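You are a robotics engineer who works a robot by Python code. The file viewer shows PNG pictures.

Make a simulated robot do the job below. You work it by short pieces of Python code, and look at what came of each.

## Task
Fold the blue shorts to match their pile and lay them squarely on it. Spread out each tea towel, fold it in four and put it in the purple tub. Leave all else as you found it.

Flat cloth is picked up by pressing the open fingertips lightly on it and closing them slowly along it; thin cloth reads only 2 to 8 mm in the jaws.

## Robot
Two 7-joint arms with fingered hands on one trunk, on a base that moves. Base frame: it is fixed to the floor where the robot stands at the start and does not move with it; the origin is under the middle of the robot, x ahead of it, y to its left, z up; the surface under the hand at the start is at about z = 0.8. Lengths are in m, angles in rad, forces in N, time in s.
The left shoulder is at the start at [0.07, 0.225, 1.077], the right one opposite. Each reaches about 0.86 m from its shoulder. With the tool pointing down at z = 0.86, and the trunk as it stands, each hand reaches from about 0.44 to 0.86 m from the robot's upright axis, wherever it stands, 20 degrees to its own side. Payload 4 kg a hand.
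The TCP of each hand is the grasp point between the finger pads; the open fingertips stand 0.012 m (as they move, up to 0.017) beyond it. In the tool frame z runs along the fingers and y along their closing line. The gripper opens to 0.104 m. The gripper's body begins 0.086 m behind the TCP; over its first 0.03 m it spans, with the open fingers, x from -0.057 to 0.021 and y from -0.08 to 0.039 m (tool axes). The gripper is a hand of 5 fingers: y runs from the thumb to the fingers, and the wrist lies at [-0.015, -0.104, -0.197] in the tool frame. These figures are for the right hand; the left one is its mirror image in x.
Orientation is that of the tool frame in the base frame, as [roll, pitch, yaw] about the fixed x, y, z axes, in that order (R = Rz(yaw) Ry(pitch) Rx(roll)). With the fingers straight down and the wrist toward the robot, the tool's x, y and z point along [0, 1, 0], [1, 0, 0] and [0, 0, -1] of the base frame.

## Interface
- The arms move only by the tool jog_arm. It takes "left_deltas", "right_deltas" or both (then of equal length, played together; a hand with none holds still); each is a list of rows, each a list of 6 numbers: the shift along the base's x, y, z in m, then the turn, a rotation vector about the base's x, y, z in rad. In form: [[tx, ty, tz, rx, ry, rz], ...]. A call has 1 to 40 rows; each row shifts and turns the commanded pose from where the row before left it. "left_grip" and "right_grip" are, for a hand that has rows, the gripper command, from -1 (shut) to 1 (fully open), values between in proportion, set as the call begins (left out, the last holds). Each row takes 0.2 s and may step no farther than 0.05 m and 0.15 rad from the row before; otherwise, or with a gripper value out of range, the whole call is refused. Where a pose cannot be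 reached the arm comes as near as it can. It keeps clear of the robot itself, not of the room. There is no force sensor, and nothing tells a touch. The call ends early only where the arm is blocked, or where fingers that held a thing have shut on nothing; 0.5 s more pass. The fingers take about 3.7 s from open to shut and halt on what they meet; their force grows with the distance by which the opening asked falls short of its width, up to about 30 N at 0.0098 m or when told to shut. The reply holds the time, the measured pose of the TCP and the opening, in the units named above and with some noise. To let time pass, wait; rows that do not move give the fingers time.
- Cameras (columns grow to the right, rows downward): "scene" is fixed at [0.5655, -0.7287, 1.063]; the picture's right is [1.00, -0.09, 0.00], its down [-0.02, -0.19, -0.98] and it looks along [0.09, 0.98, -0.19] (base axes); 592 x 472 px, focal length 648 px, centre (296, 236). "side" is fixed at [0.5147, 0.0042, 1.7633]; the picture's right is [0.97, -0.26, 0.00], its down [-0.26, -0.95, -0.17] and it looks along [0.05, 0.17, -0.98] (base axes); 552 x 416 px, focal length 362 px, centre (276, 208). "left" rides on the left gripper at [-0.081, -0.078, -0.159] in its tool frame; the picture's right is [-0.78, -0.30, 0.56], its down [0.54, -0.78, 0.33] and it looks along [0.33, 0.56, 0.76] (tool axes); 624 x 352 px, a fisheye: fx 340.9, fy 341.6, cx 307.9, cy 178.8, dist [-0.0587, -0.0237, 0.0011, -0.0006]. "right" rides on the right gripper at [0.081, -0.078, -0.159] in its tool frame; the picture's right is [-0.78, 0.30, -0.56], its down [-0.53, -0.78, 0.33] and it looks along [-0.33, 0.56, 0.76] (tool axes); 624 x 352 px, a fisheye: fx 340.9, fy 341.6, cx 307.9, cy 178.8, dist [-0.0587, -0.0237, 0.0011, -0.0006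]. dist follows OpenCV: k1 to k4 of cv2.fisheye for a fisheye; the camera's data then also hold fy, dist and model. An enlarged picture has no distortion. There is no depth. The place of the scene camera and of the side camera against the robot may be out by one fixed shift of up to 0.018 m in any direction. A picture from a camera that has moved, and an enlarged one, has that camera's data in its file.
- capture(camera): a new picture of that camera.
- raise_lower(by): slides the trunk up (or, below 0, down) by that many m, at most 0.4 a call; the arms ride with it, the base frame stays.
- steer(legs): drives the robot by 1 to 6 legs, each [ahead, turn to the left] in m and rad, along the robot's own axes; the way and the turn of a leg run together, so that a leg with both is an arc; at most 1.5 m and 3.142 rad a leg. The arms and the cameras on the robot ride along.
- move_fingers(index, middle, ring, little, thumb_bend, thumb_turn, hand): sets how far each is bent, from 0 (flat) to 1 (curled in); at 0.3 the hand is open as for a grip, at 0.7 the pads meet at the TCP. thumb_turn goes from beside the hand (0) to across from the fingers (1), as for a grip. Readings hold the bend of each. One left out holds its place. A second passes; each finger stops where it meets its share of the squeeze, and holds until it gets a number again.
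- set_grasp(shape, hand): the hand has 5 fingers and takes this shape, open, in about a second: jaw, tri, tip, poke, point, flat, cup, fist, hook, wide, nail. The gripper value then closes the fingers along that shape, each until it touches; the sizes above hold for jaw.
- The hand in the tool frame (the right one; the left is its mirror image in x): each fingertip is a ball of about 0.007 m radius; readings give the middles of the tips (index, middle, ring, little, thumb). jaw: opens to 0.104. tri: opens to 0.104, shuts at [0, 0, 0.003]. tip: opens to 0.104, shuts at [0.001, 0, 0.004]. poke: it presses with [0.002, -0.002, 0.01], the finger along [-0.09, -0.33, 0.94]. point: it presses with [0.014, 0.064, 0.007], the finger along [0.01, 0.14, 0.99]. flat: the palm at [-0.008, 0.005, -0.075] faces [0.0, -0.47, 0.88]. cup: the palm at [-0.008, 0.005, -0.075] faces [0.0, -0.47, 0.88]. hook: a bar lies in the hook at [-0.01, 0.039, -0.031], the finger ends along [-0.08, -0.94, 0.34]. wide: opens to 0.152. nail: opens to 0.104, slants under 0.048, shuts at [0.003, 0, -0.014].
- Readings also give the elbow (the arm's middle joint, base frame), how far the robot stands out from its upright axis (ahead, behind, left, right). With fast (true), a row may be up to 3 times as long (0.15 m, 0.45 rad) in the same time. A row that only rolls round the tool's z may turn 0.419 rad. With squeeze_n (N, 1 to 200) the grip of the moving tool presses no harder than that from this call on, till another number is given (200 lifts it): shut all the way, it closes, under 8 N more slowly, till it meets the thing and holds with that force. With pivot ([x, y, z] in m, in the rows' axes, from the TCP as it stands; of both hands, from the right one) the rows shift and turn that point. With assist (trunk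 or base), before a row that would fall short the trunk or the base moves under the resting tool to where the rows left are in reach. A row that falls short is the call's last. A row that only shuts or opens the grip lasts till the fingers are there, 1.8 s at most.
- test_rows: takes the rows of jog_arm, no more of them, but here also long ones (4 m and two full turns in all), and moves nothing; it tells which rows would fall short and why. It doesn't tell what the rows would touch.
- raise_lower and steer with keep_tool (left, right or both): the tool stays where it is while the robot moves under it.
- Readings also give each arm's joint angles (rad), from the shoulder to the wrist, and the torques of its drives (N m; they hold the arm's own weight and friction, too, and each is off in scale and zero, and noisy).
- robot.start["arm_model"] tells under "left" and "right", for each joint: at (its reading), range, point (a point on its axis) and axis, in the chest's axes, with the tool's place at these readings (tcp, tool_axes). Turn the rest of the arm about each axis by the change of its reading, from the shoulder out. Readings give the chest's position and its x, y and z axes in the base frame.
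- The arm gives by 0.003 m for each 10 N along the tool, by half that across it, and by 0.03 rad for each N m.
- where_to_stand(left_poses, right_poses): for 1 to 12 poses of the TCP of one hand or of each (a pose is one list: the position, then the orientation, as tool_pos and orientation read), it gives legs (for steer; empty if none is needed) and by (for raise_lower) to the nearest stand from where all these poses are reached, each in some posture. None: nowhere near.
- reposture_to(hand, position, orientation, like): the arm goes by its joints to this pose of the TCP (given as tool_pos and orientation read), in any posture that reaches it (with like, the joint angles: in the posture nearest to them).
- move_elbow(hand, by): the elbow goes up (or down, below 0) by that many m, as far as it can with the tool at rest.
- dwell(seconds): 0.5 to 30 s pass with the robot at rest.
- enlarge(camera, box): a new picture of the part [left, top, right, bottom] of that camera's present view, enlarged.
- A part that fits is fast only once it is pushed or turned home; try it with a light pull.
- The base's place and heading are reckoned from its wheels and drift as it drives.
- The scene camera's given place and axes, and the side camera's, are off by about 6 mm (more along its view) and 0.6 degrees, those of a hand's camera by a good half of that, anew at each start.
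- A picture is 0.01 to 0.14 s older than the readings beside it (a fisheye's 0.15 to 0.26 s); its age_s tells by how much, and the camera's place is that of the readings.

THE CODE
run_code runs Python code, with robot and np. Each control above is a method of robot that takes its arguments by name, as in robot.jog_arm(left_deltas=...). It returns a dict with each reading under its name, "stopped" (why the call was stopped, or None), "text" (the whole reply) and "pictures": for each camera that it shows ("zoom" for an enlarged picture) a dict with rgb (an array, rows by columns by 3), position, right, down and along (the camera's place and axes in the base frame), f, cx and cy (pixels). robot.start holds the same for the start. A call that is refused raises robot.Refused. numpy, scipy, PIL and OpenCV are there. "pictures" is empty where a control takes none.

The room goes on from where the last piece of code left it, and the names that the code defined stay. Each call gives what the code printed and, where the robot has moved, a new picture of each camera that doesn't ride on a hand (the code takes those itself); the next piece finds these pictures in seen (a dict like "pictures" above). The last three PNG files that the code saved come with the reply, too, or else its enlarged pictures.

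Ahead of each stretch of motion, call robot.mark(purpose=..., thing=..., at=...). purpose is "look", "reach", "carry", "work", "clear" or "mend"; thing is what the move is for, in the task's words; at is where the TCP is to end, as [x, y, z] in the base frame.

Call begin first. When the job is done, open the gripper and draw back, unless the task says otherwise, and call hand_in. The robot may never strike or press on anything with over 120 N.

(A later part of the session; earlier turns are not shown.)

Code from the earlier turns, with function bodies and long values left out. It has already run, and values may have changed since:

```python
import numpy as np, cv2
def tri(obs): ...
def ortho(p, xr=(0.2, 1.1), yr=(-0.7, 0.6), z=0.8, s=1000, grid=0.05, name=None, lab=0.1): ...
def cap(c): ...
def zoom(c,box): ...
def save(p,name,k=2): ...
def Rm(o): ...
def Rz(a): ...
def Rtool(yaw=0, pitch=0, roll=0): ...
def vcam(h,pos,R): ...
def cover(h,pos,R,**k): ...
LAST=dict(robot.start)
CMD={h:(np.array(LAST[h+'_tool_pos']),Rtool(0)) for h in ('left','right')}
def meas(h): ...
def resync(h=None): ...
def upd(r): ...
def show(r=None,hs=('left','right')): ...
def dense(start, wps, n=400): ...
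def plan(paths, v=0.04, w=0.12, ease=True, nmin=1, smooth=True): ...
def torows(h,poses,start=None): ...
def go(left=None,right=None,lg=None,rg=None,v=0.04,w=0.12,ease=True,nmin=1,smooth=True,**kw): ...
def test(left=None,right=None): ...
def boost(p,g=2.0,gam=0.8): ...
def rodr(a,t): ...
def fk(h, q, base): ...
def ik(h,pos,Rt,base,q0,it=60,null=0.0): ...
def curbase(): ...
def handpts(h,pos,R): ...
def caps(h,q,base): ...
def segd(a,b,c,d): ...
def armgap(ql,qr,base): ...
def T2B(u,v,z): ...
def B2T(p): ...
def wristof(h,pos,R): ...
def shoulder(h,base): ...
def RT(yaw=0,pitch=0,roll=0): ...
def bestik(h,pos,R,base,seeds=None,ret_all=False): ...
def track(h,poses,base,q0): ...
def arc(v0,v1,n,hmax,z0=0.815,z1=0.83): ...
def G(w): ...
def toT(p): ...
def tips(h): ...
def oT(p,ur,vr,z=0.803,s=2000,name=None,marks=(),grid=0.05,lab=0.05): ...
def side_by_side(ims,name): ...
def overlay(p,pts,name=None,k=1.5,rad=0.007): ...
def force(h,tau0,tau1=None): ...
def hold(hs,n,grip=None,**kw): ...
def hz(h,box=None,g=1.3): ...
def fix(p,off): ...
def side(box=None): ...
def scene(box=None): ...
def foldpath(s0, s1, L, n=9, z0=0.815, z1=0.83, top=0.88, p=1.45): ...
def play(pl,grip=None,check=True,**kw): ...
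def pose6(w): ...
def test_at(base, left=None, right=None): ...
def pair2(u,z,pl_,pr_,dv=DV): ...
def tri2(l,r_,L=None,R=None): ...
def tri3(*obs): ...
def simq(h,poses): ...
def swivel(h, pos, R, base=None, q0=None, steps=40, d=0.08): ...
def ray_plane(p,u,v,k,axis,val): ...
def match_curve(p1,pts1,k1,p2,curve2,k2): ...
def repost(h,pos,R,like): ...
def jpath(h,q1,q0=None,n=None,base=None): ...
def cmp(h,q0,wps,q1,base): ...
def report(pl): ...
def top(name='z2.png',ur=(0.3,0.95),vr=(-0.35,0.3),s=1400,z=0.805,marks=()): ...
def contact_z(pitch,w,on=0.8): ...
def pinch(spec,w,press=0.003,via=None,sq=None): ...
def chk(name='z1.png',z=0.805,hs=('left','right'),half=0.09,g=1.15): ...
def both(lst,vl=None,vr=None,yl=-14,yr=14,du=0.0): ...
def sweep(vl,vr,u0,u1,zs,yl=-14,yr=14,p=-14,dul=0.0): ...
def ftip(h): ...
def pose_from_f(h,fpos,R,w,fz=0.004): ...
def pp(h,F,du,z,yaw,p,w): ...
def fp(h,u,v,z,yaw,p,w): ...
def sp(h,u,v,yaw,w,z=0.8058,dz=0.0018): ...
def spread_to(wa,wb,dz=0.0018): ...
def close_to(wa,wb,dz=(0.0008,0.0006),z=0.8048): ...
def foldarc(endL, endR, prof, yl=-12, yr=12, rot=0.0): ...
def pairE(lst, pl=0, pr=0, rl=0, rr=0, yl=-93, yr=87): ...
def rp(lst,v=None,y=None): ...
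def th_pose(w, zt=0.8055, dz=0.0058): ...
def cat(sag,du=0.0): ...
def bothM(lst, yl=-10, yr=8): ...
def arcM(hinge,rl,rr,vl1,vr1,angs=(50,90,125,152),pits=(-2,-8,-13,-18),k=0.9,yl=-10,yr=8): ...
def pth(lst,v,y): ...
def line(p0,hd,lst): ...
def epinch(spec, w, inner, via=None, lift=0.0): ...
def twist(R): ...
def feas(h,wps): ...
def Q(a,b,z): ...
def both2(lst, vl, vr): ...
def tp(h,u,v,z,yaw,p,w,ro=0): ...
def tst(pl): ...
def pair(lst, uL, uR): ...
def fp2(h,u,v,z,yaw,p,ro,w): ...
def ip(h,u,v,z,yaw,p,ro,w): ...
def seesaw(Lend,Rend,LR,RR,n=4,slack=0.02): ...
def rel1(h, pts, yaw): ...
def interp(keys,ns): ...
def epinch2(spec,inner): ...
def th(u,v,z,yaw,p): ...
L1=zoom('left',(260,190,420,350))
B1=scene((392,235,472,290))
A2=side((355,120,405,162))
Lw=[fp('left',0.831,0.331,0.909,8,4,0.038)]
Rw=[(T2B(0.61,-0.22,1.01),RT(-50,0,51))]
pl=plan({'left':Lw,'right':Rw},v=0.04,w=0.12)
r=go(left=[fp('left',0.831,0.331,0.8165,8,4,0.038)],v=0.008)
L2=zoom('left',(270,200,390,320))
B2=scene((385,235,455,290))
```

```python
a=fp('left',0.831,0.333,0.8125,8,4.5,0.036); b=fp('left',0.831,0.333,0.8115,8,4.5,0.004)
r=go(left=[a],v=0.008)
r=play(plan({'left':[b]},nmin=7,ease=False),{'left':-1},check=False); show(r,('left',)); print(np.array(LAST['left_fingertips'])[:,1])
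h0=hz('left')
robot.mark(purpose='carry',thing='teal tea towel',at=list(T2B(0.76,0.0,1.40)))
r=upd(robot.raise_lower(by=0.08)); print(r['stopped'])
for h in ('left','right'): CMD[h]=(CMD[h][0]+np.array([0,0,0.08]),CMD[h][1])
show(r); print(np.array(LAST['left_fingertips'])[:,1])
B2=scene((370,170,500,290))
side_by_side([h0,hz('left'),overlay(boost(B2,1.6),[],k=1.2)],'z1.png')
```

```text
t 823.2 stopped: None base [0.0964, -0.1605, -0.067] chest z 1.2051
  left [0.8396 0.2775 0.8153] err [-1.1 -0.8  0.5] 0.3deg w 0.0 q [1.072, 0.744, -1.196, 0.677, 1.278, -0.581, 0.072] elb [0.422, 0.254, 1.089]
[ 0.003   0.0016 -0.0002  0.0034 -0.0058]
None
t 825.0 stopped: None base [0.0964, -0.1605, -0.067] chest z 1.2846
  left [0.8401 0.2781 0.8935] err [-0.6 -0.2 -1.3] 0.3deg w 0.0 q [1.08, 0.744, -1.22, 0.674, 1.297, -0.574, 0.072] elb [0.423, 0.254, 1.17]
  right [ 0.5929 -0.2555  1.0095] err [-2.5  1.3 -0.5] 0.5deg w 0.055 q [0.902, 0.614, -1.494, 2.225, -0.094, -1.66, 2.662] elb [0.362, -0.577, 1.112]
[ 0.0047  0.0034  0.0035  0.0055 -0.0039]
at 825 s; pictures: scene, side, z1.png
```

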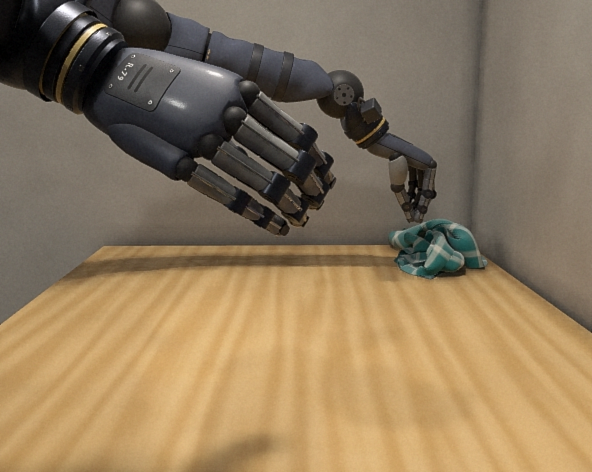

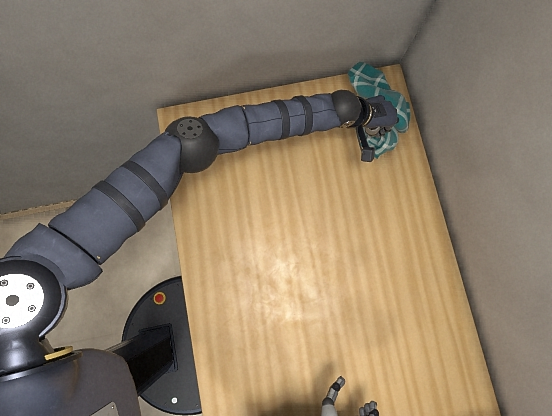

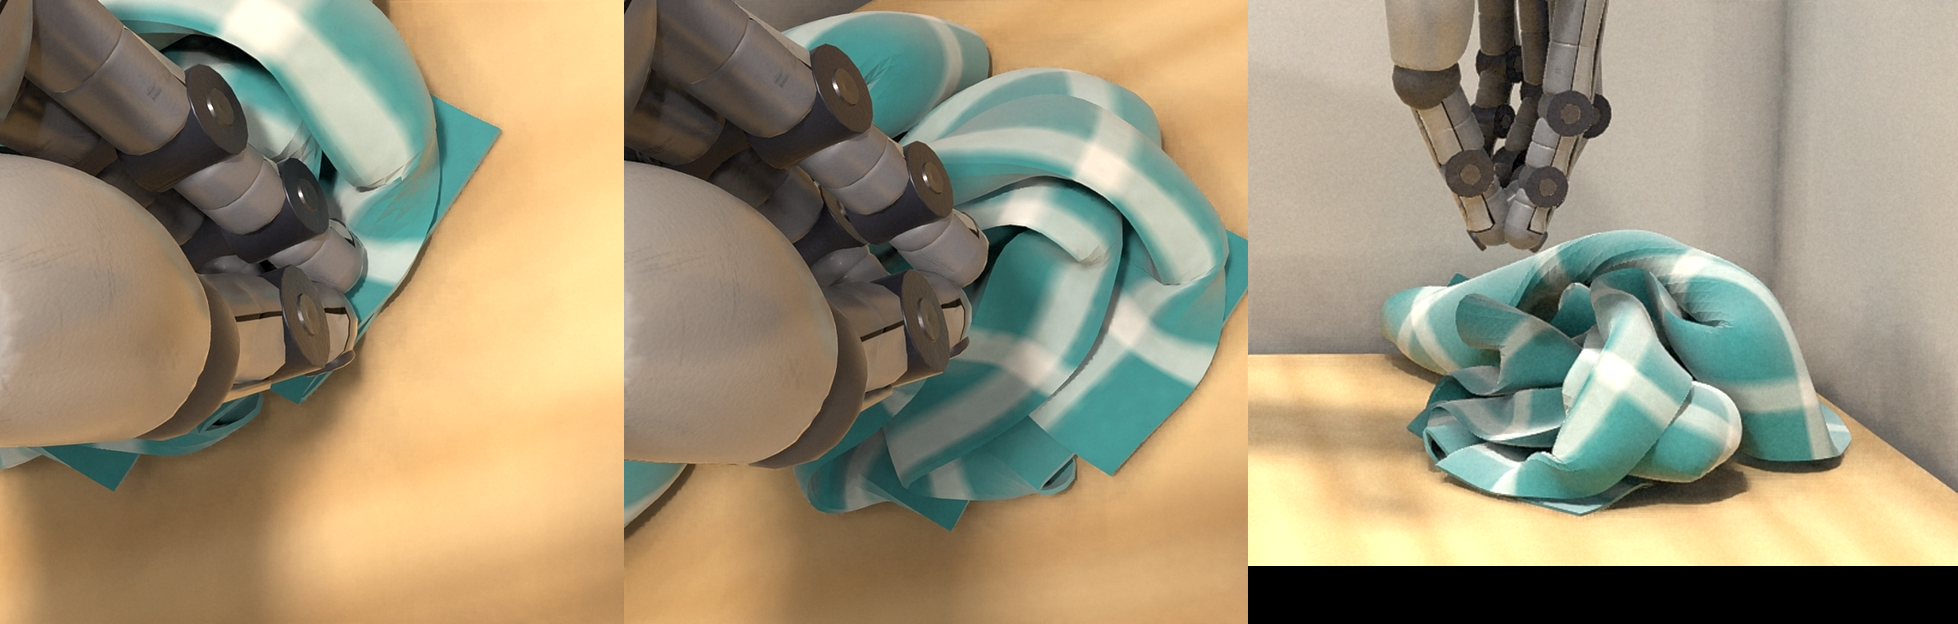

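```python
L1=zoom('left',(280,160,440,320)); B1=scene((392,228,472,290))
side_by_side([overlay(boost(L1,1.3),[],k=1.5),overlay(boost(B1,1.6),[],k=1.7)],'z1.png')
oT(boost(L1,1.3),(0.78,0.94),(0.25,0.40),z=0.83,s=6000,grid=0.01,lab=0.02,name='z2.png')
```

```text
at 825 s; pictures: z1.png, z2.png
```

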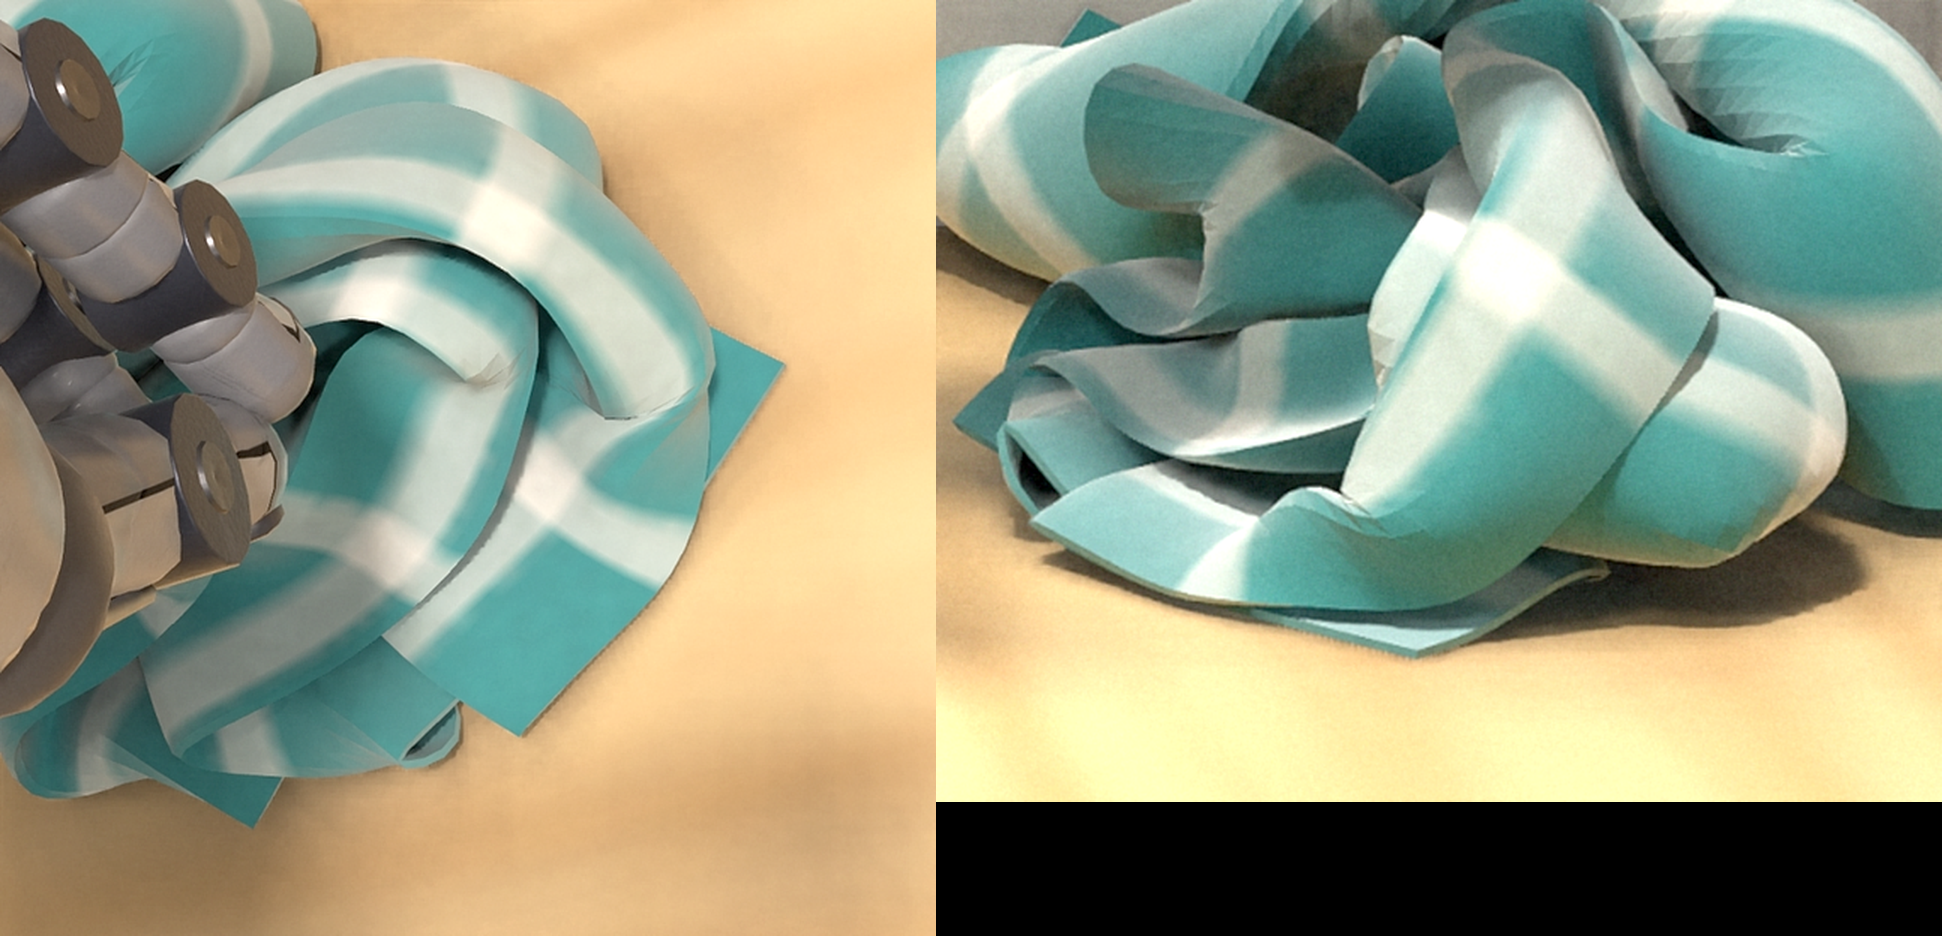

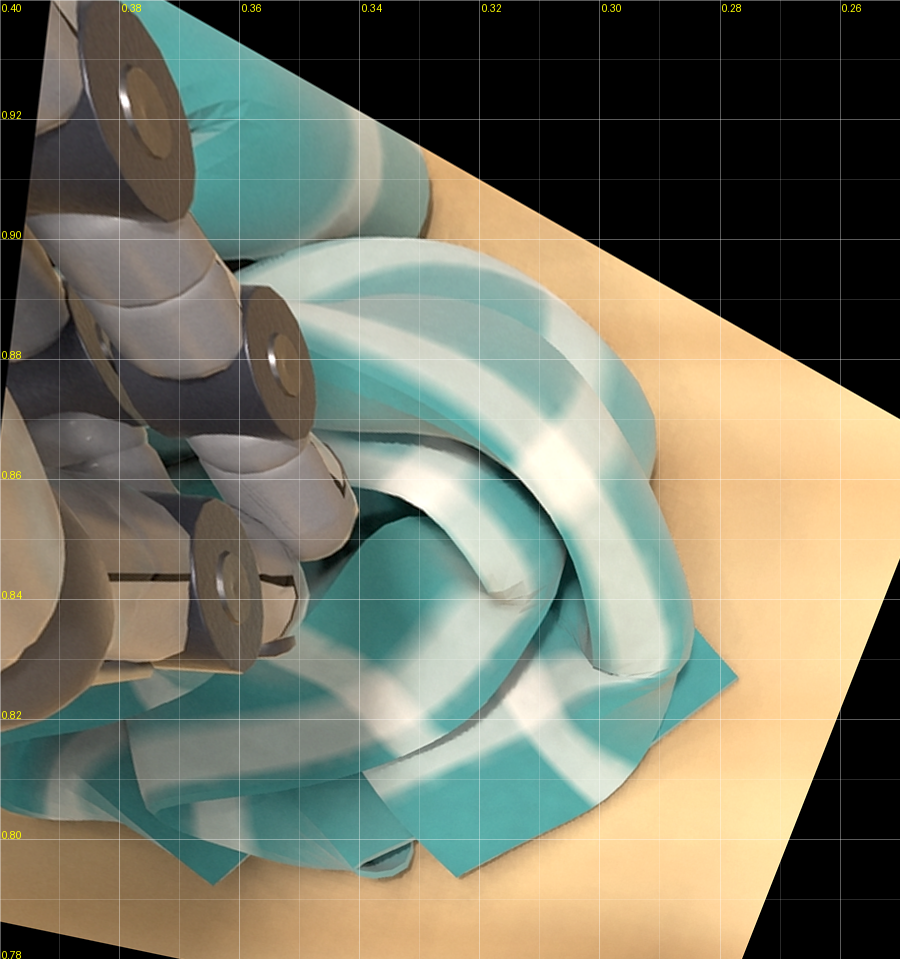

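```python
robot.mark(purpose='mend',thing='teal tea towel, new grip on the standing edge',at=list(T2B(0.846,0.302,0.82)))
Rg=RT(15,22)
pl=plan({'left':[(T2B(0.838,0.305,0.885),RT(13,16)),(T2B(0.846,0.302,0.855),Rg),(T2B(0.846,0.302,0.824),Rg)]},v=0.014); report(pl)
r=play(pl,{'left':G(0.056)}); h0=hz('left')
r=play(plan({'left':[(T2B(0.847,0.302,0.819),Rg)]},nmin=10,ease=False),{'left':-1},check=False); show(r,('left',)); print(np.array(LAST['left_fingertips'])[:,1])
B2=scene((370,190,500,290))
side_by_side([h0,hz('left'),overlay(boost(B2,1.6),[],k=1.2)],'z1.png')
```

```text
left 8 rows; ikerr 0.0003 elbow end [0.4  0.24 1.11] minz 1.11 max v 0.29 wrist minz 0.97 q end [ 0.86  0.58 -1.06  0.58  0.19 -0.2   1.08] margin [1.89 0.98 1.28 0.54 1.65 1.48 1.92] max step 0.34
t 831.9 stopped: None base [0.0964, -0.1605, -0.067] chest z 1.2846
  left [0.8631 0.2495 0.8218] err [-0.8 -0.2  2.8] 0.3deg w 0.0 q [0.853, 0.555, -1.004, 0.539, 0.192, -0.185, 1.026] elb [0.416, 0.204, 1.103]
[ 0.0035  0.0027 -0.0002  0.0014 -0.0119]
at 832 s; pictures: scene, side, z1.png
```

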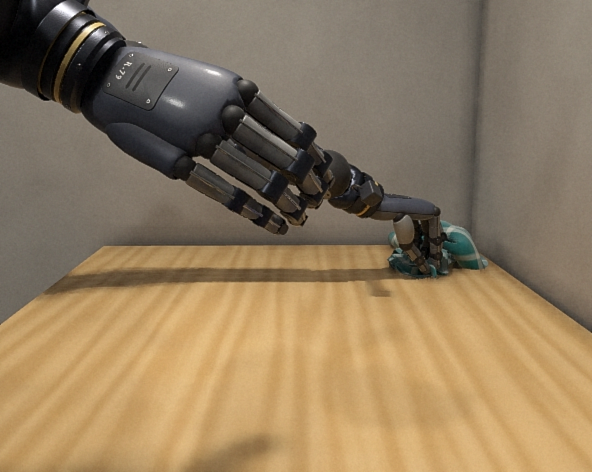

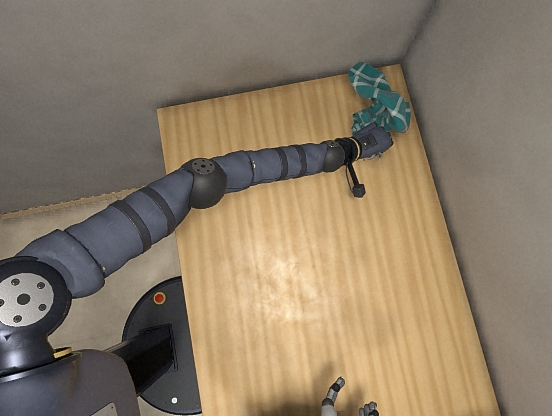

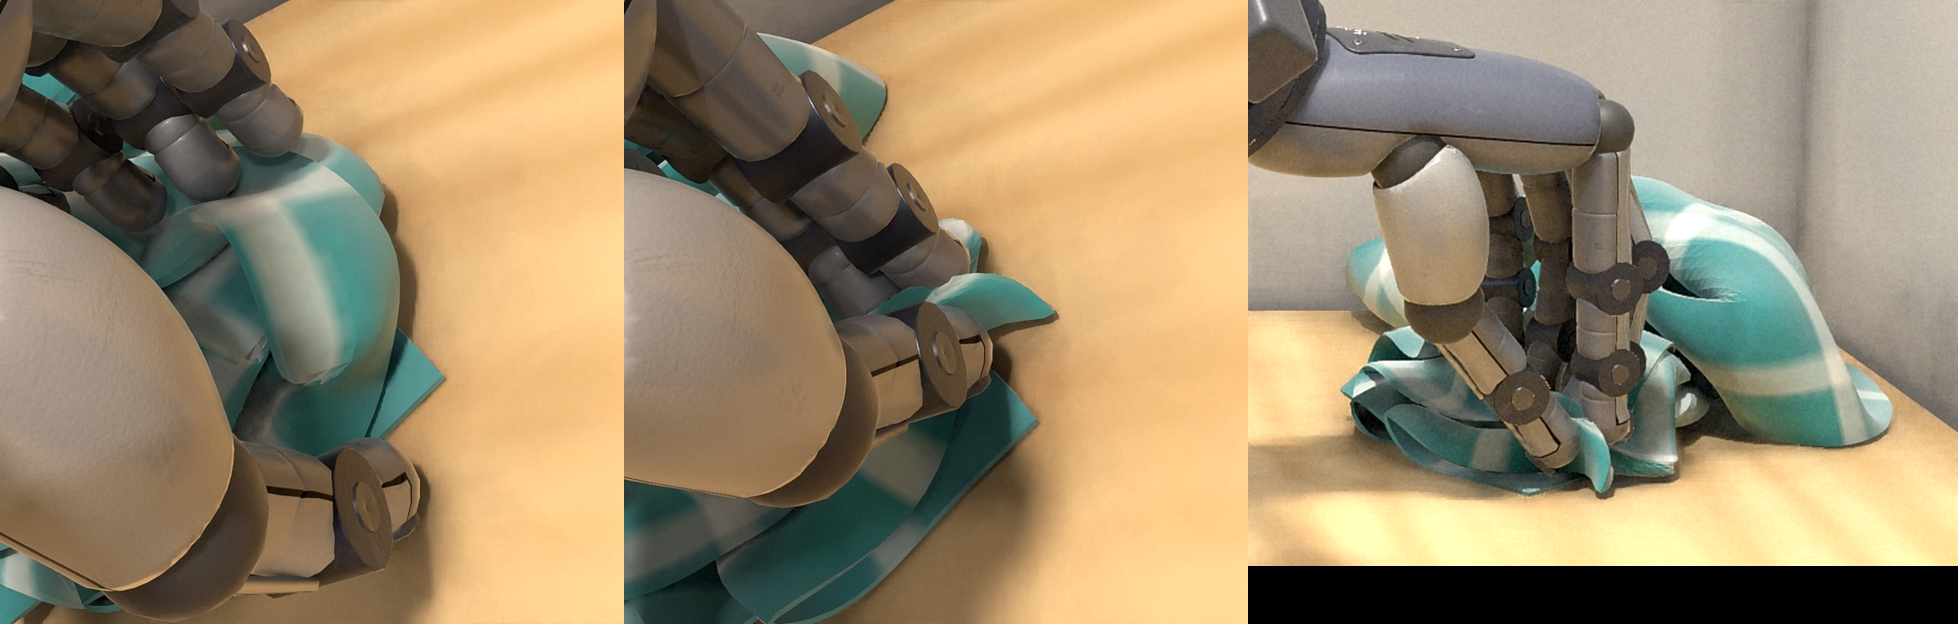

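```python
robot.mark(purpose='carry',thing='teal tea towel',at=list(T2B(0.76,0.0,1.40)))
r=go(left=[(T2B(0.83,0.285,0.92),RT(13,23))],v=0.025); y=np.array(LAST['left_fingertips'])[:,1]; print(y)
h0=hz('left')
if y[4]<-0.007:
    pl=plan({'left':[(T2B(0.80,0.18,1.12),RT(10,27,-4)),(T2B(0.775,0.06,1.30),RT(8,33,-10)),(T2B(0.76,0.0,1.40),RT(8,36,-14))]},v=0.038); report(pl)
    r=play(pl); show(r); print(np.array(LAST['left_fingertips'])[:,1])
    upd(robot.dwell(seconds=1.5))
b=scene(); c=cap('right')
side_by_side([h0,hz('left')],'z1.png')
side_by_side([overlay(boost(b,1.4),[],k=1.5),overlay(boost(c,1.3),[],k=1.7)],'z2.png')
```

```text
[ 0.0035  0.0023 -0.0006  0.0014 -0.0119]
left 16 rows; ikerr 0.0 elbow end [0.45 0.25 1.29] minz 1.14 max v 0.34 wrist minz 1.08 q end [ 1.55  0.63 -0.87  1.78  0.64 -1.43  1.  ] margin [1.41 1.03 1.54 0.67 2.22 0.58 1.97] max step 0.13
t 838.1 stopped: None base [0.0964, -0.1605, -0.067] chest z 1.2844
  left [ 0.7576 -0.0467  1.4003] err [-1.  -0.3  0.3] 0.2deg w 0.0 q [1.548, 0.62, -0.855, 1.782, 0.632, -1.44, 0.997] elb [0.469, 0.221, 1.291]
  right [ 0.5928 -0.2556  1.0104] err [-2.6  1.2  0.4] 0.5deg w 0.055 q [0.904, 0.614, -1.492, 2.225, -0.093, -1.662, 2.662] elb [0.362, -0.577, 1.112]
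[ 0.0035  0.0023 -0.0006  0.0014 -0.011 ]
at 841 s; pictures: scene, side, z1.png, z2.png
```

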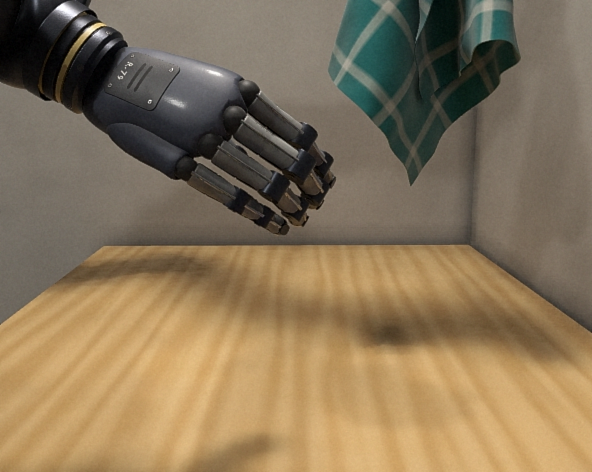

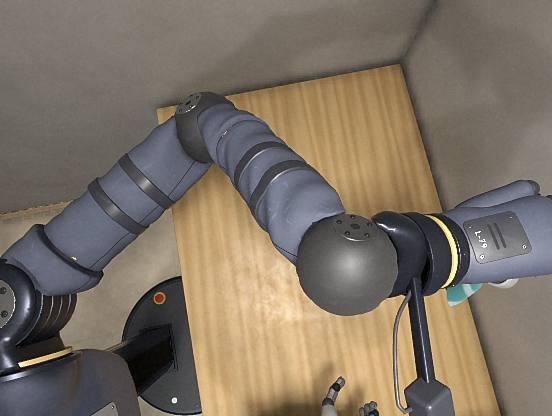

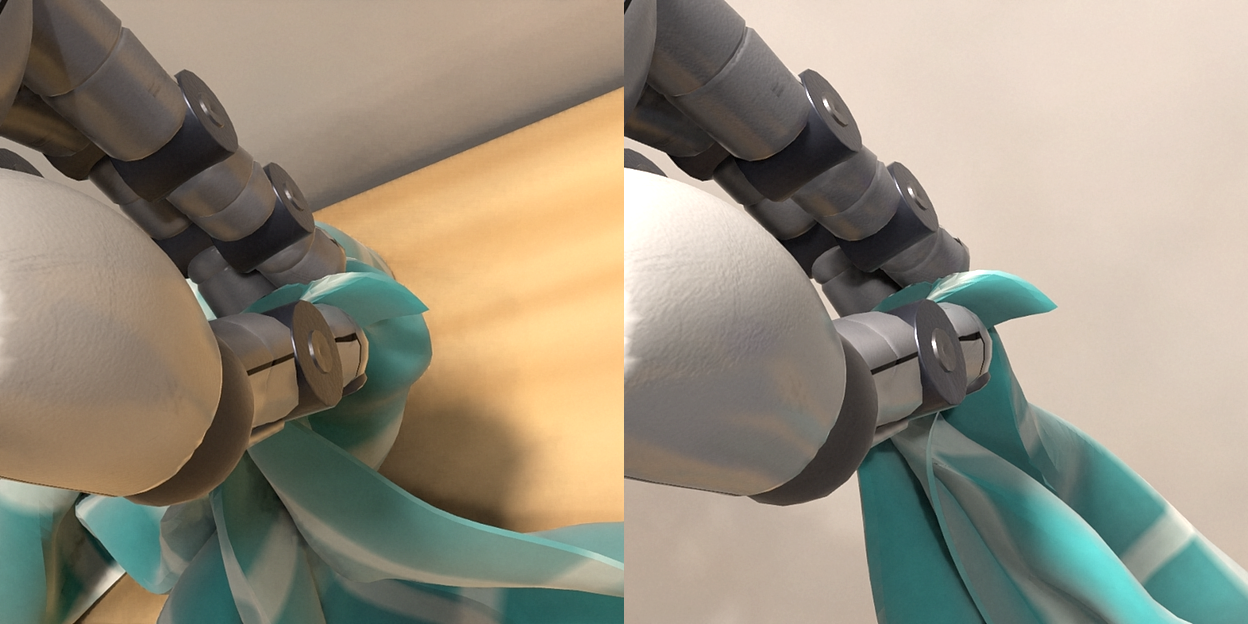

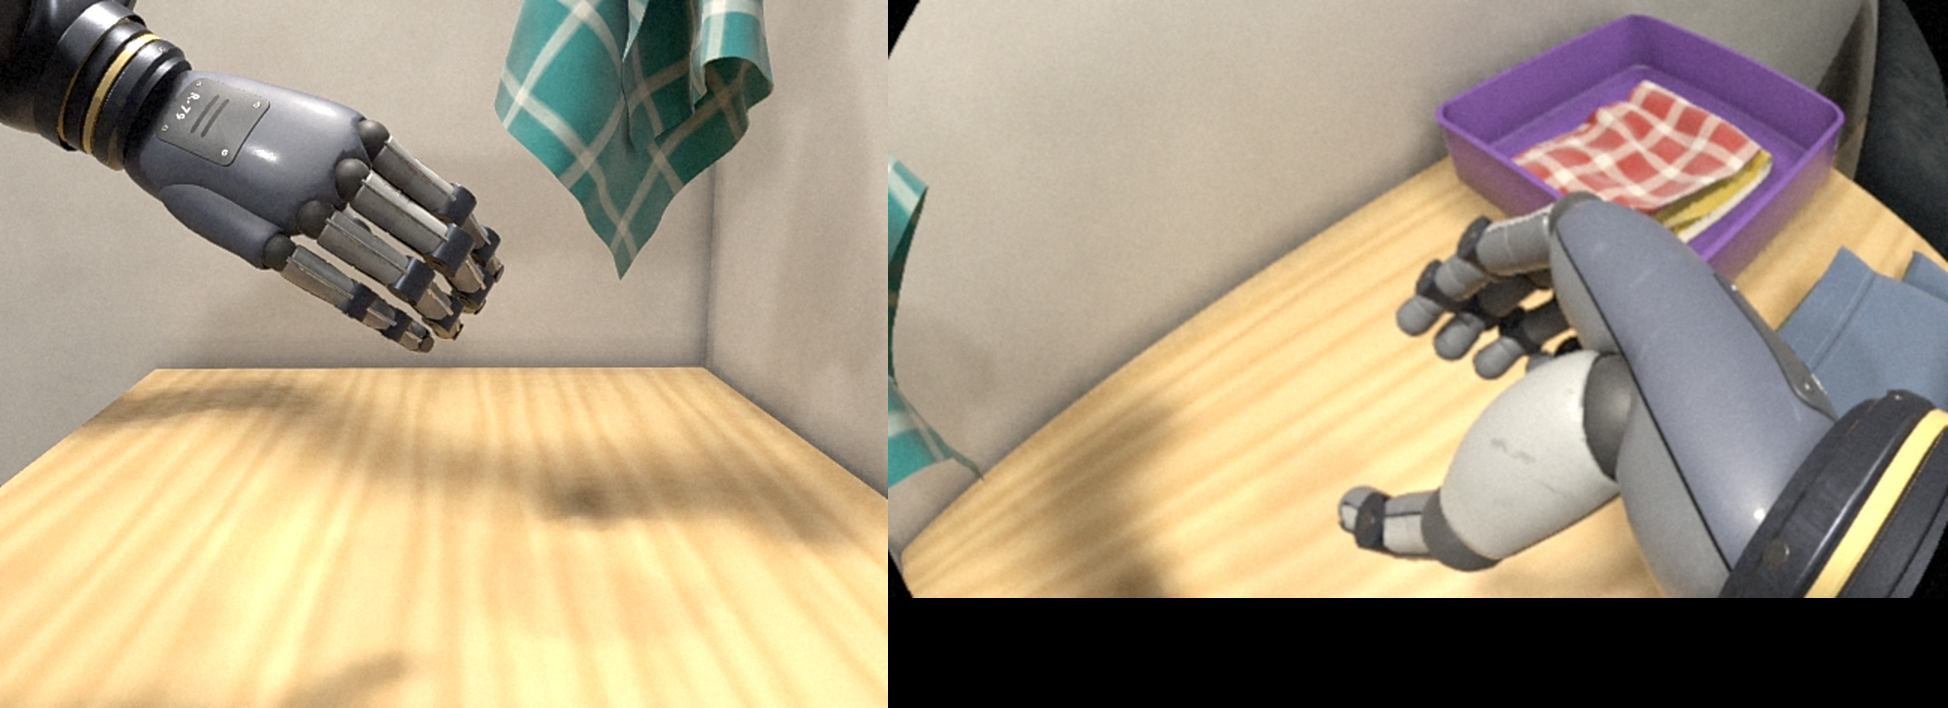

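```python
B0=scene((315,0,535,195)); C0=zoom('right',(0,70,110,310))
side_by_side([overlay(boost(B0,1.8),[],k=1.9),overlay(boost(C0,1.4),[],k=1.35)],'z1.png')
print(B0['rgb'].shape,C0['rgb'].shape)
```

```text
(472, 592, 3) (624, 624, 3)
at 843 s; pictures: z1.png
```

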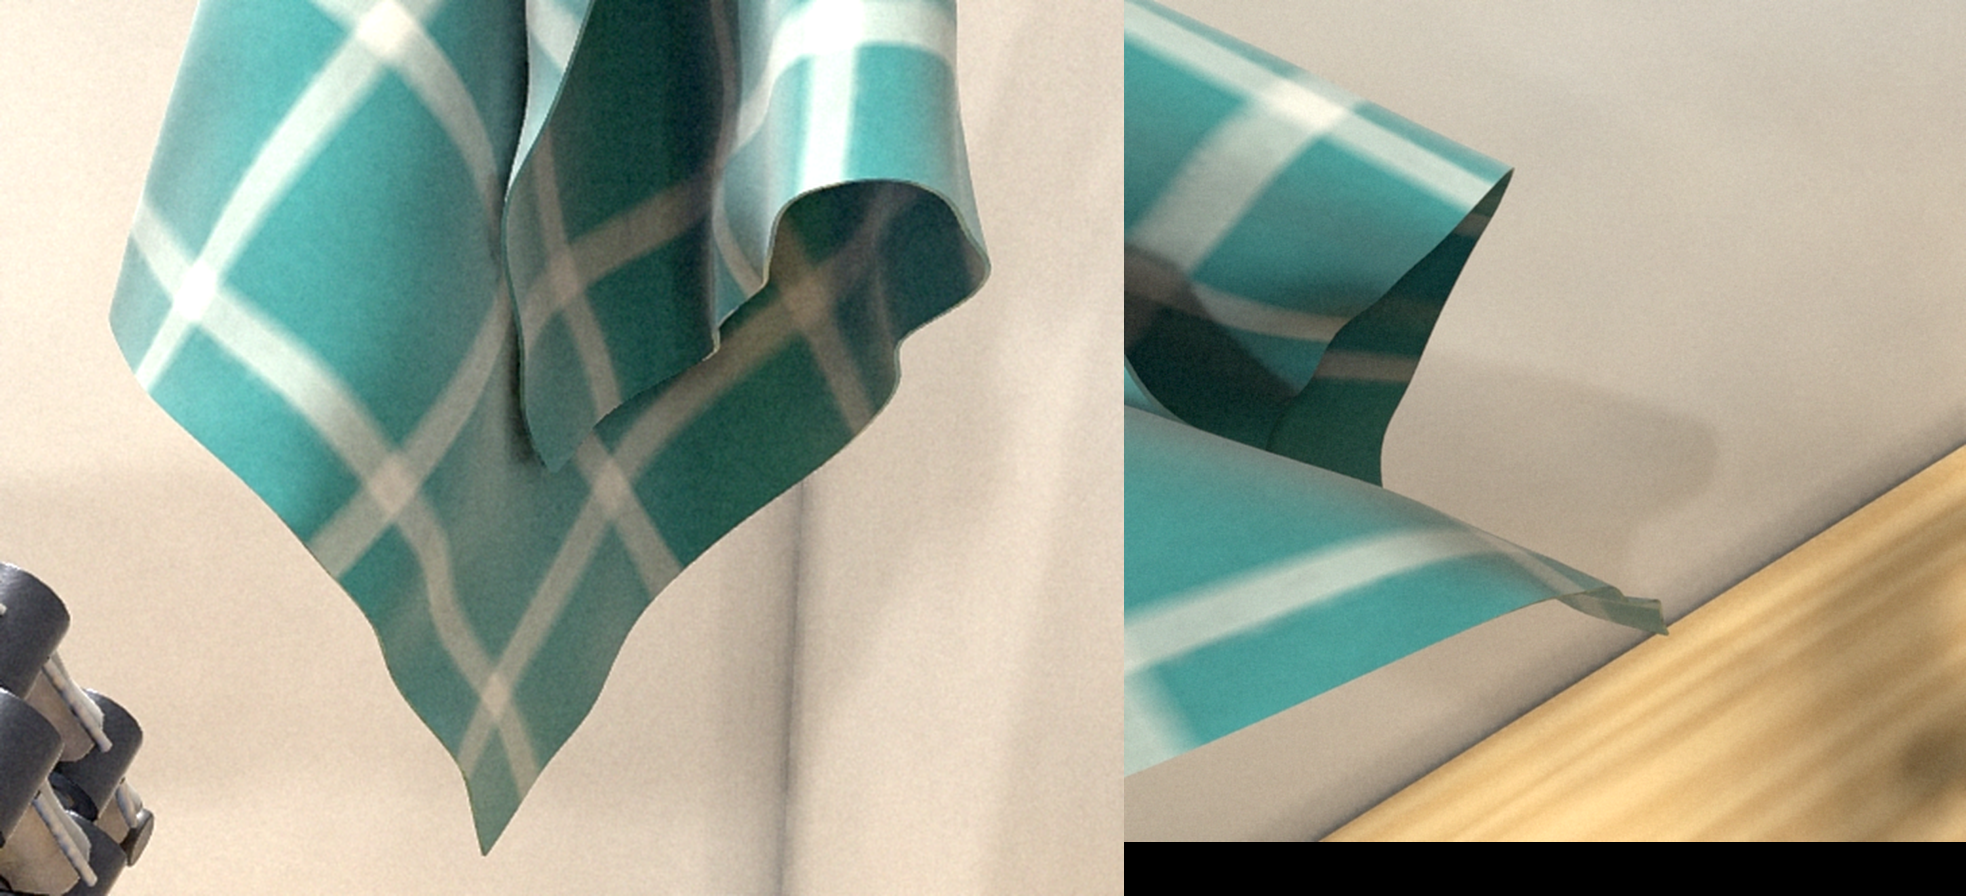

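```python
print('Ca',tri3((B0,485,855,1.9),(C0,1668-1124,634,1.35)))
print('tube',tri3((B0,900,180,1.9),(C0,1513-1124,170,1.35)))
res=[]
for (u,v,z) in [(0.70,-0.10,1.36),(0.62,-0.10,1.36),(0.62,-0.18,1.36),(0.55,-0.15,1.36),(0.68,-0.18,1.34)]:
    for yaw in (-75,-90,-105):
        best=None
        for p,ro in ((25,0),(35,0),(45,0),(25,15),(35,15),(45,15),(35,30),(50,-10)):
            R=RT(yaw,p,ro); e,m,q=feas('left',[(T2B(u,v,z),R)])
            if e<0.002 and (best is None or m>best[0]): best=(m,p,ro,twist(R),q)
        print((u,v,z),yaw,None if best is None else (round(best[0],2),best[1],best[2],round(best[3]),best[4].round(2)))
```

```text
Ca (array([0.751, 0.031, 0.978]), array([0.0002, 0.0002]))
tube (array([ 0.814, -0.061,  1.128]), array([0.0001, 0.0001]))
(0.7, -0.1, 1.36) -75 (np.float64(0.66), 45, 0, -75, array([ 1.31,  0.57, -0.65,  1.46,  1.96, -1.06, -0.57]))
(0.7, -0.1, 1.36) -90 (np.float64(0.66), 45, 15, -84, array([ 1.31,  0.57, -0.65,  1.44,  2.03, -1.07, -0.81]))
(0.7, -0.1, 1.36) -105 (np.float64(0.65), 35, 30, -95, array([ 1.4 ,  0.56, -0.71,  1.4 ,  2.04, -1.17, -1.04]))
(0.62, -0.1, 1.36) -75 (np.float64(0.63), 35, 0, -75, array([ 1.35,  0.67, -0.65,  1.74,  1.86, -1.15, -0.26]))
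(0.62, -0.1, 1.36) -90 (np.float64(0.65), 35, 0, -90, array([ 1.37,  0.56, -0.62,  1.52,  2.06, -1.34, -0.55]))
(0.62, -0.1, 1.36) -105 (np.float64(0.64), 35, 15, -100, array([ 1.37,  0.57, -0.64,  1.52,  2.12, -1.34, -0.8 ]))
(0.62, -0.18, 1.36) -75 (np.float64(0.63), 35, 0, -75, array([ 1.41,  0.5 , -0.75,  1.73,  1.69, -1.08, -0.13]))
(0.62, -0.18, 1.36) -90 (np.float64(0.65), 50, -10, -95, array([ 1.25,  0.35, -0.59,  1.44,  2.14, -1.2 , -0.61]))
(0.62, -0.18, 1.36) -105 (np.float64(0.64), 35, 15, -100, array([ 1.41,  0.42, -0.72,  1.51,  2.01, -1.22, -0.73]))
(0.55, -0.15, 1.36) -75 (np.float64(0.56), 25, 0, -75, array([ 1.47,  0.56, -0.71,  1.91,  1.71, -1.28,  0.07]))
(0.55, -0.15, 1.36) -90 (np.float64(0.62), 25, 0, -90, array([ 1.45,  0.5 , -0.69,  1.74,  1.93, -1.36, -0.24]))
(0.55, -0.15, 1.36) -105 (np.float64(0.61), 35, 0, -105, array([ 1.35,  0.44, -0.62,  1.6 ,  2.15, -1.4 , -0.55]))
(0.68, -0.18, 1.34) -75 (np.float64(0.65), 50, -10, -80, array([ 1.23,  0.41, -0.66,  1.45,  1.99, -0.98, -0.57]))
(0.68, -0.18, 1.34) -90 (np.float64(0.66), 45, 0, -90, array([ 1.32,  0.35, -0.68,  1.3 ,  2.05, -1.17, -0.75]))
(0.68, -0.18, 1.34) -105 (np.float64(0.66), 45, 15, -99, array([ 1.33,  0.35, -0.69,  1.28,  2.11, -1.2 , -0.98]))
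at 843 s; pictures: none, as the robot has not moved
```

```python
for (u,v,z) in [(0.70,-0.10,1.37),(0.64,-0.12,1.37),(0.72,-0.05,1.37)]:
    for yaw in (-120,-135,-150,-165):
        best=None
        for p,ro in ((35,15),(35,30),(25,30),(25,45),(15,45),(10,60),(45,25)):
            R=RT(yaw,p,ro); e,m,q=feas('left',[(T2B(u,v,z),RT(-70,42,5)),(T2B(u,v,z),R)])
            if e<0.002 and (best is None or m>best[0]): best=(m,p,ro,twist(R),q)
        print((u,v,z),yaw,None if best is None else (round(float(best[0]),2),best[1],best[2],round(best[3]),best[4].round(2)))
for hd in (40,60,80,100,120):
    for P in ((0.66,-0.13,1.07),(0.72,-0.12,1.07)):
        e,m,q=feas('right',[(T2B(*P),RT(hd-90,0,55))]); print(hd,P,round(e,4),round(m,2),q.round(2))
```

```text
(0.7, -0.1, 1.37) -120 (0.65, 25, 45, -110, array([ 1.4 ,  0.5 , -0.62,  1.36,  1.99, -1.3 , -1.32]))
(0.7, -0.1, 1.37) -135 (0.61, 10, 60, -129, array([ 1.39,  0.47, -0.58,  1.35,  2.  , -1.4 , -1.72]))
(0.7, -0.1, 1.37) -150 (0.33, 10, 60, -144, array([ 1.46,  0.35, -0.56,  1.04,  2.12, -1.68, -1.95]))
(0.7, -0.1, 1.37) -165 (0.0, 10, 60, -159, array([ 1.62,  0.19, -0.58,  0.58,  2.15, -2.  , -2.21]))
(0.64, -0.12, 1.37) -120 (0.51, 10, 60, -114, array([ 1.36,  0.64, -0.68,  1.83,  1.77, -1.08, -1.23]))
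(0.64, -0.12, 1.37) -135 (0.51, 10, 60, -129, array([ 1.33,  0.54, -0.58,  1.63,  1.99, -1.29, -1.54]))
(0.64, -0.12, 1.37) -150 (0.46, 10, 60, -144, array([ 1.36,  0.42, -0.54,  1.38,  2.14, -1.55, -1.77]))
(0.64, -0.12, 1.37) -165 (0.19, 10, 60, -159, array([ 1.44,  0.29, -0.53,  1.1 ,  2.23, -1.82, -1.95]))
(0.72, -0.05, 1.37) -120 (0.66, 10, 60, -114, array([ 1.36,  0.61, -0.59,  1.48,  1.88, -1.25, -1.56]))
(0.72, -0.05, 1.37) -135 (0.49, 10, 60, -129, array([ 1.41,  0.5 , -0.54,  1.21,  2.03, -1.51, -1.82]))
(0.72, -0.05, 1.37) -150 (0.2, 10, 60, -144, array([ 1.52,  0.37, -0.54,  0.85,  2.11, -1.81, -2.06]))
(0.72, -0.05, 1.37) -165 None
40 (0.66, -0.13, 1.07) 0.0001 0.29 [ 1.03  0.32 -1.41  2.   -0.02 -1.71  2.61]
40 (0.72, -0.12, 1.07) 0.0 0.36 [ 1.08  0.28 -1.38  1.79  0.03 -1.55  2.57]
60 (0.66, -0.13, 1.07) 0.0001 0.32 [ 1.09  0.53 -1.43  2.06  0.12 -1.27  2.47]
60 (0.72, -0.12, 1.07) 0.0 0.35 [ 1.13  0.47 -1.41  1.84  0.18 -1.12  2.41]
80 (0.66, -0.13, 1.07) 0.0001 0.3 [ 1.2   0.68 -1.5   1.99  0.35 -0.76  2.24]
80 (0.72, -0.12, 1.07) 0.0002 0.32 [ 1.26  0.58 -1.52  1.75  0.47 -0.64  2.14]
100 (0.66, -0.13, 1.07) 0.0002 0.29 [ 1.54  0.68 -1.88  1.79  0.84 -0.2   1.85]
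100 (0.72, -0.12, 1.07) 0.0001 0.31 [ 1.74  0.46 -2.2   1.53  1.14  0.07  1.79]
120 (0.66, -0.13, 1.07) 0.0002 0.0 [ 1.93  0.33 -2.56  1.5   0.93  0.56  2.02]
120 (0.72, -0.12, 1.07) 0.0003 0.0 [ 1.84  0.21 -2.57  1.18  0.8   0.69  2.24]
at 843 s; pictures: none, as the robot has not moved
```

```python
robot.mark(purpose='work',thing='teal tea towel, turned to bring a corner round',at=list(T2B(0.72,-0.06,1.37)))
Lw=[(T2B(0.74,-0.03,1.385),RT(-60,40,5)),(T2B(0.72,-0.06,1.37),RT(-122,22,46))]
Rw=[(T2B(0.605,-0.245,1.0),RT(-40,0,53)),(T2B(0.60,-0.27,0.99),RT(-28,0,55))]
pl=plan({'left':Lw,'right':Rw},v=0.03,w=0.12); report(pl); print(twist(Lw[-1][1]))
r=play(pl); show(r); print(np.array(LAST['left_fingertips'])[:,1])
upd(robot.dwell(seconds=2.5))
b=scene(); c=cap('right'); a=side()
side_by_side([overlay(boost(b,1.6),[],k=1.5),overlay(boost(c,1.3),[],k=1.7)],'z2.png')
```

```text
left 18 rows; ikerr 0.0002 elbow end [0.47 0.22 1.26] minz 1.25 max v 0.28 wrist minz 1.46 q end [ 1.43  0.49 -0.58  1.22  2.   -1.44 -1.45] margin [1.44 0.9  1.72 0.72 0.86 0.56 1.55] max step 0.19
right 18 rows; ikerr 0.0002 elbow end [ 0.32 -0.65  1.17] minz 1.11 max v -0.56 wrist minz 1.09 q end [ 0.91  1.03 -1.56  2.23 -0.19 -0.9   2.65] margin [2.05 1.03 1.   0.25 2.68 0.37 0.35] max step 0.05
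span [0.45  0.472] gap 0.31
-112.56647103657006
t 846.9 stopped: None base [0.0964, -0.1605, -0.067] chest z 1.2847
  left [ 0.7144 -0.1041  1.3698] err [-0.6 -0.3 -0.2] 0.3deg w 0.0 q [1.419, 0.487, -0.56, 1.22, 1.99, -1.45, -1.449] elb [0.485, 0.185, 1.257]
  right [ 0.5802 -0.3053  0.9905] err [-2.2  0.8  0.5] 0.4deg w 0.055 q [0.902, 1.031, -1.557, 2.238, -0.182, -0.906, 2.641] elb [0.281, -0.671, 1.169]
[ 0.0051  0.0023 -0.0006  0.0014 -0.0116]
at 850 s; pictures: scene, side, z2.png
```

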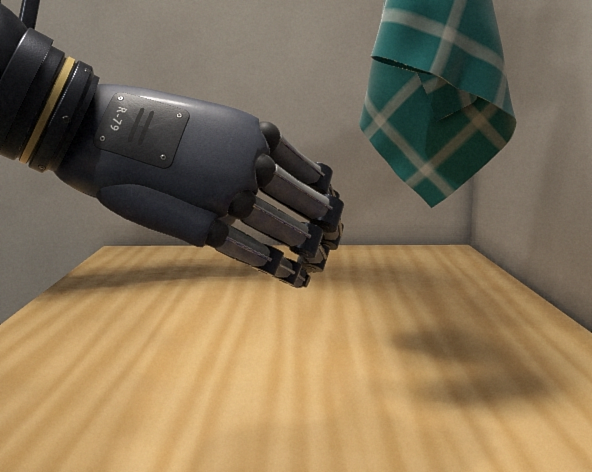

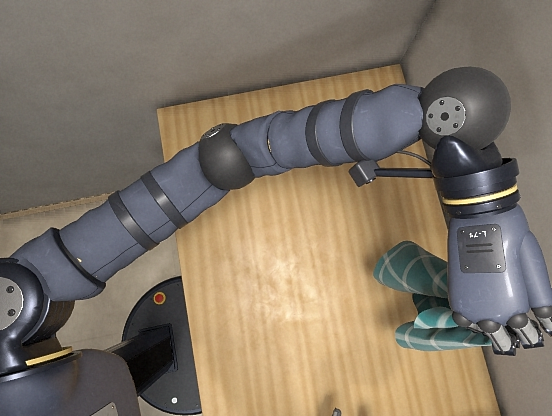

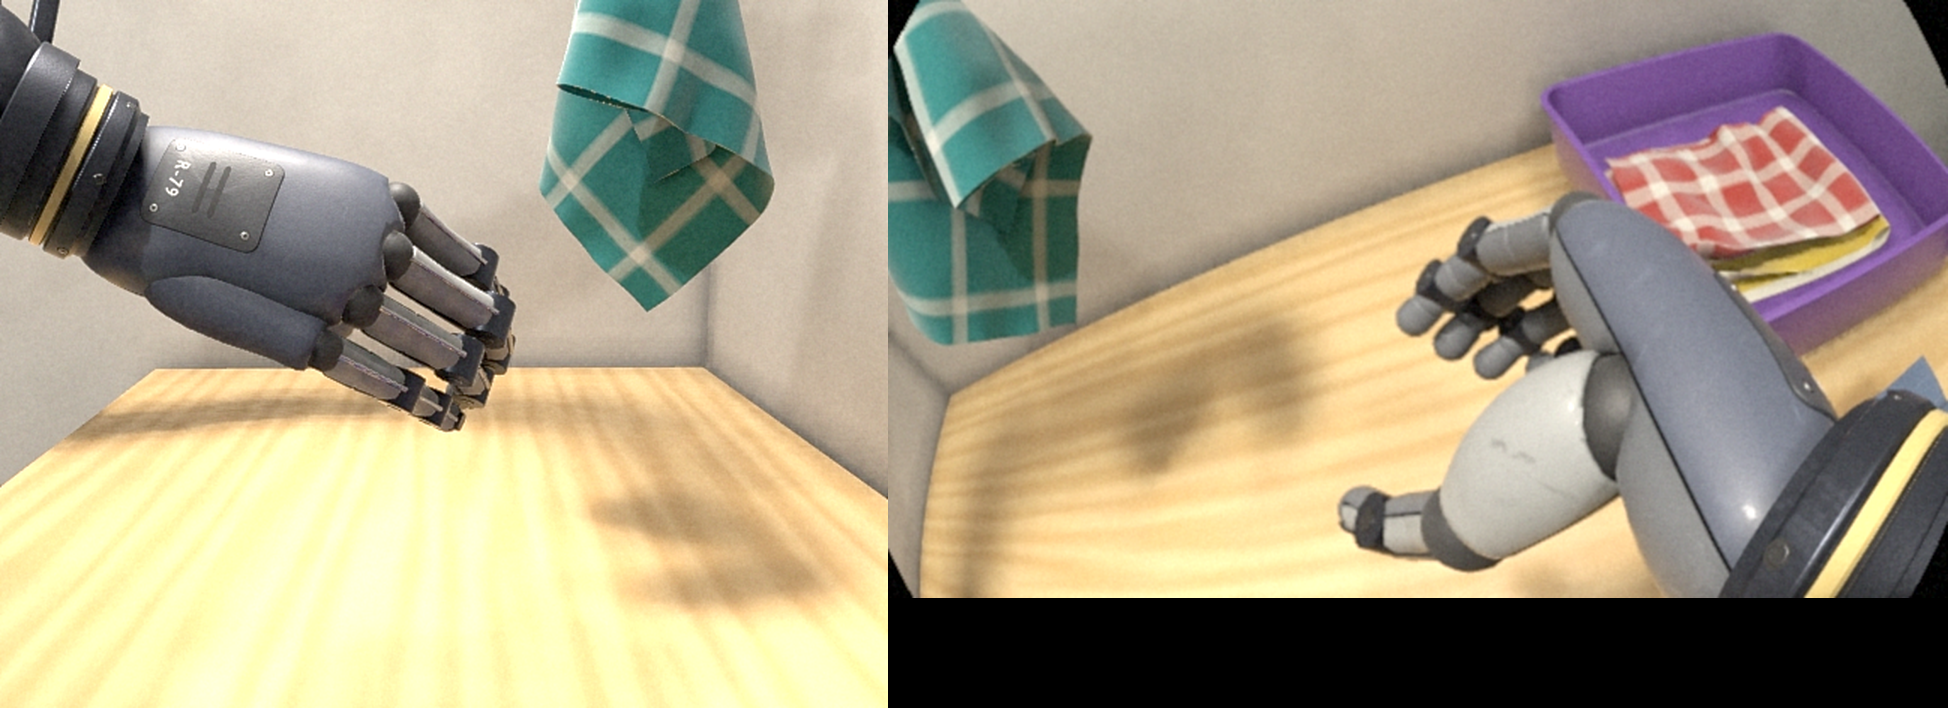

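```python
B0=scene((345,0,535,215)); C0=zoom('right',(0,0,150,210)); A0=side((360,230,500,360)); L0=cap('left')
side_by_side([overlay(boost(B0,2.0),[],k=1.8),overlay(boost(C0,1.4),[],k=1.4)],'z1.png')
side_by_side([overlay(boost(A0,1.5),[],k=1.7),overlay(boost(L0,1.3),[],k=1.6)],'z2.png')
```

```text
at 850 s; pictures: z1.png, z2.png
```

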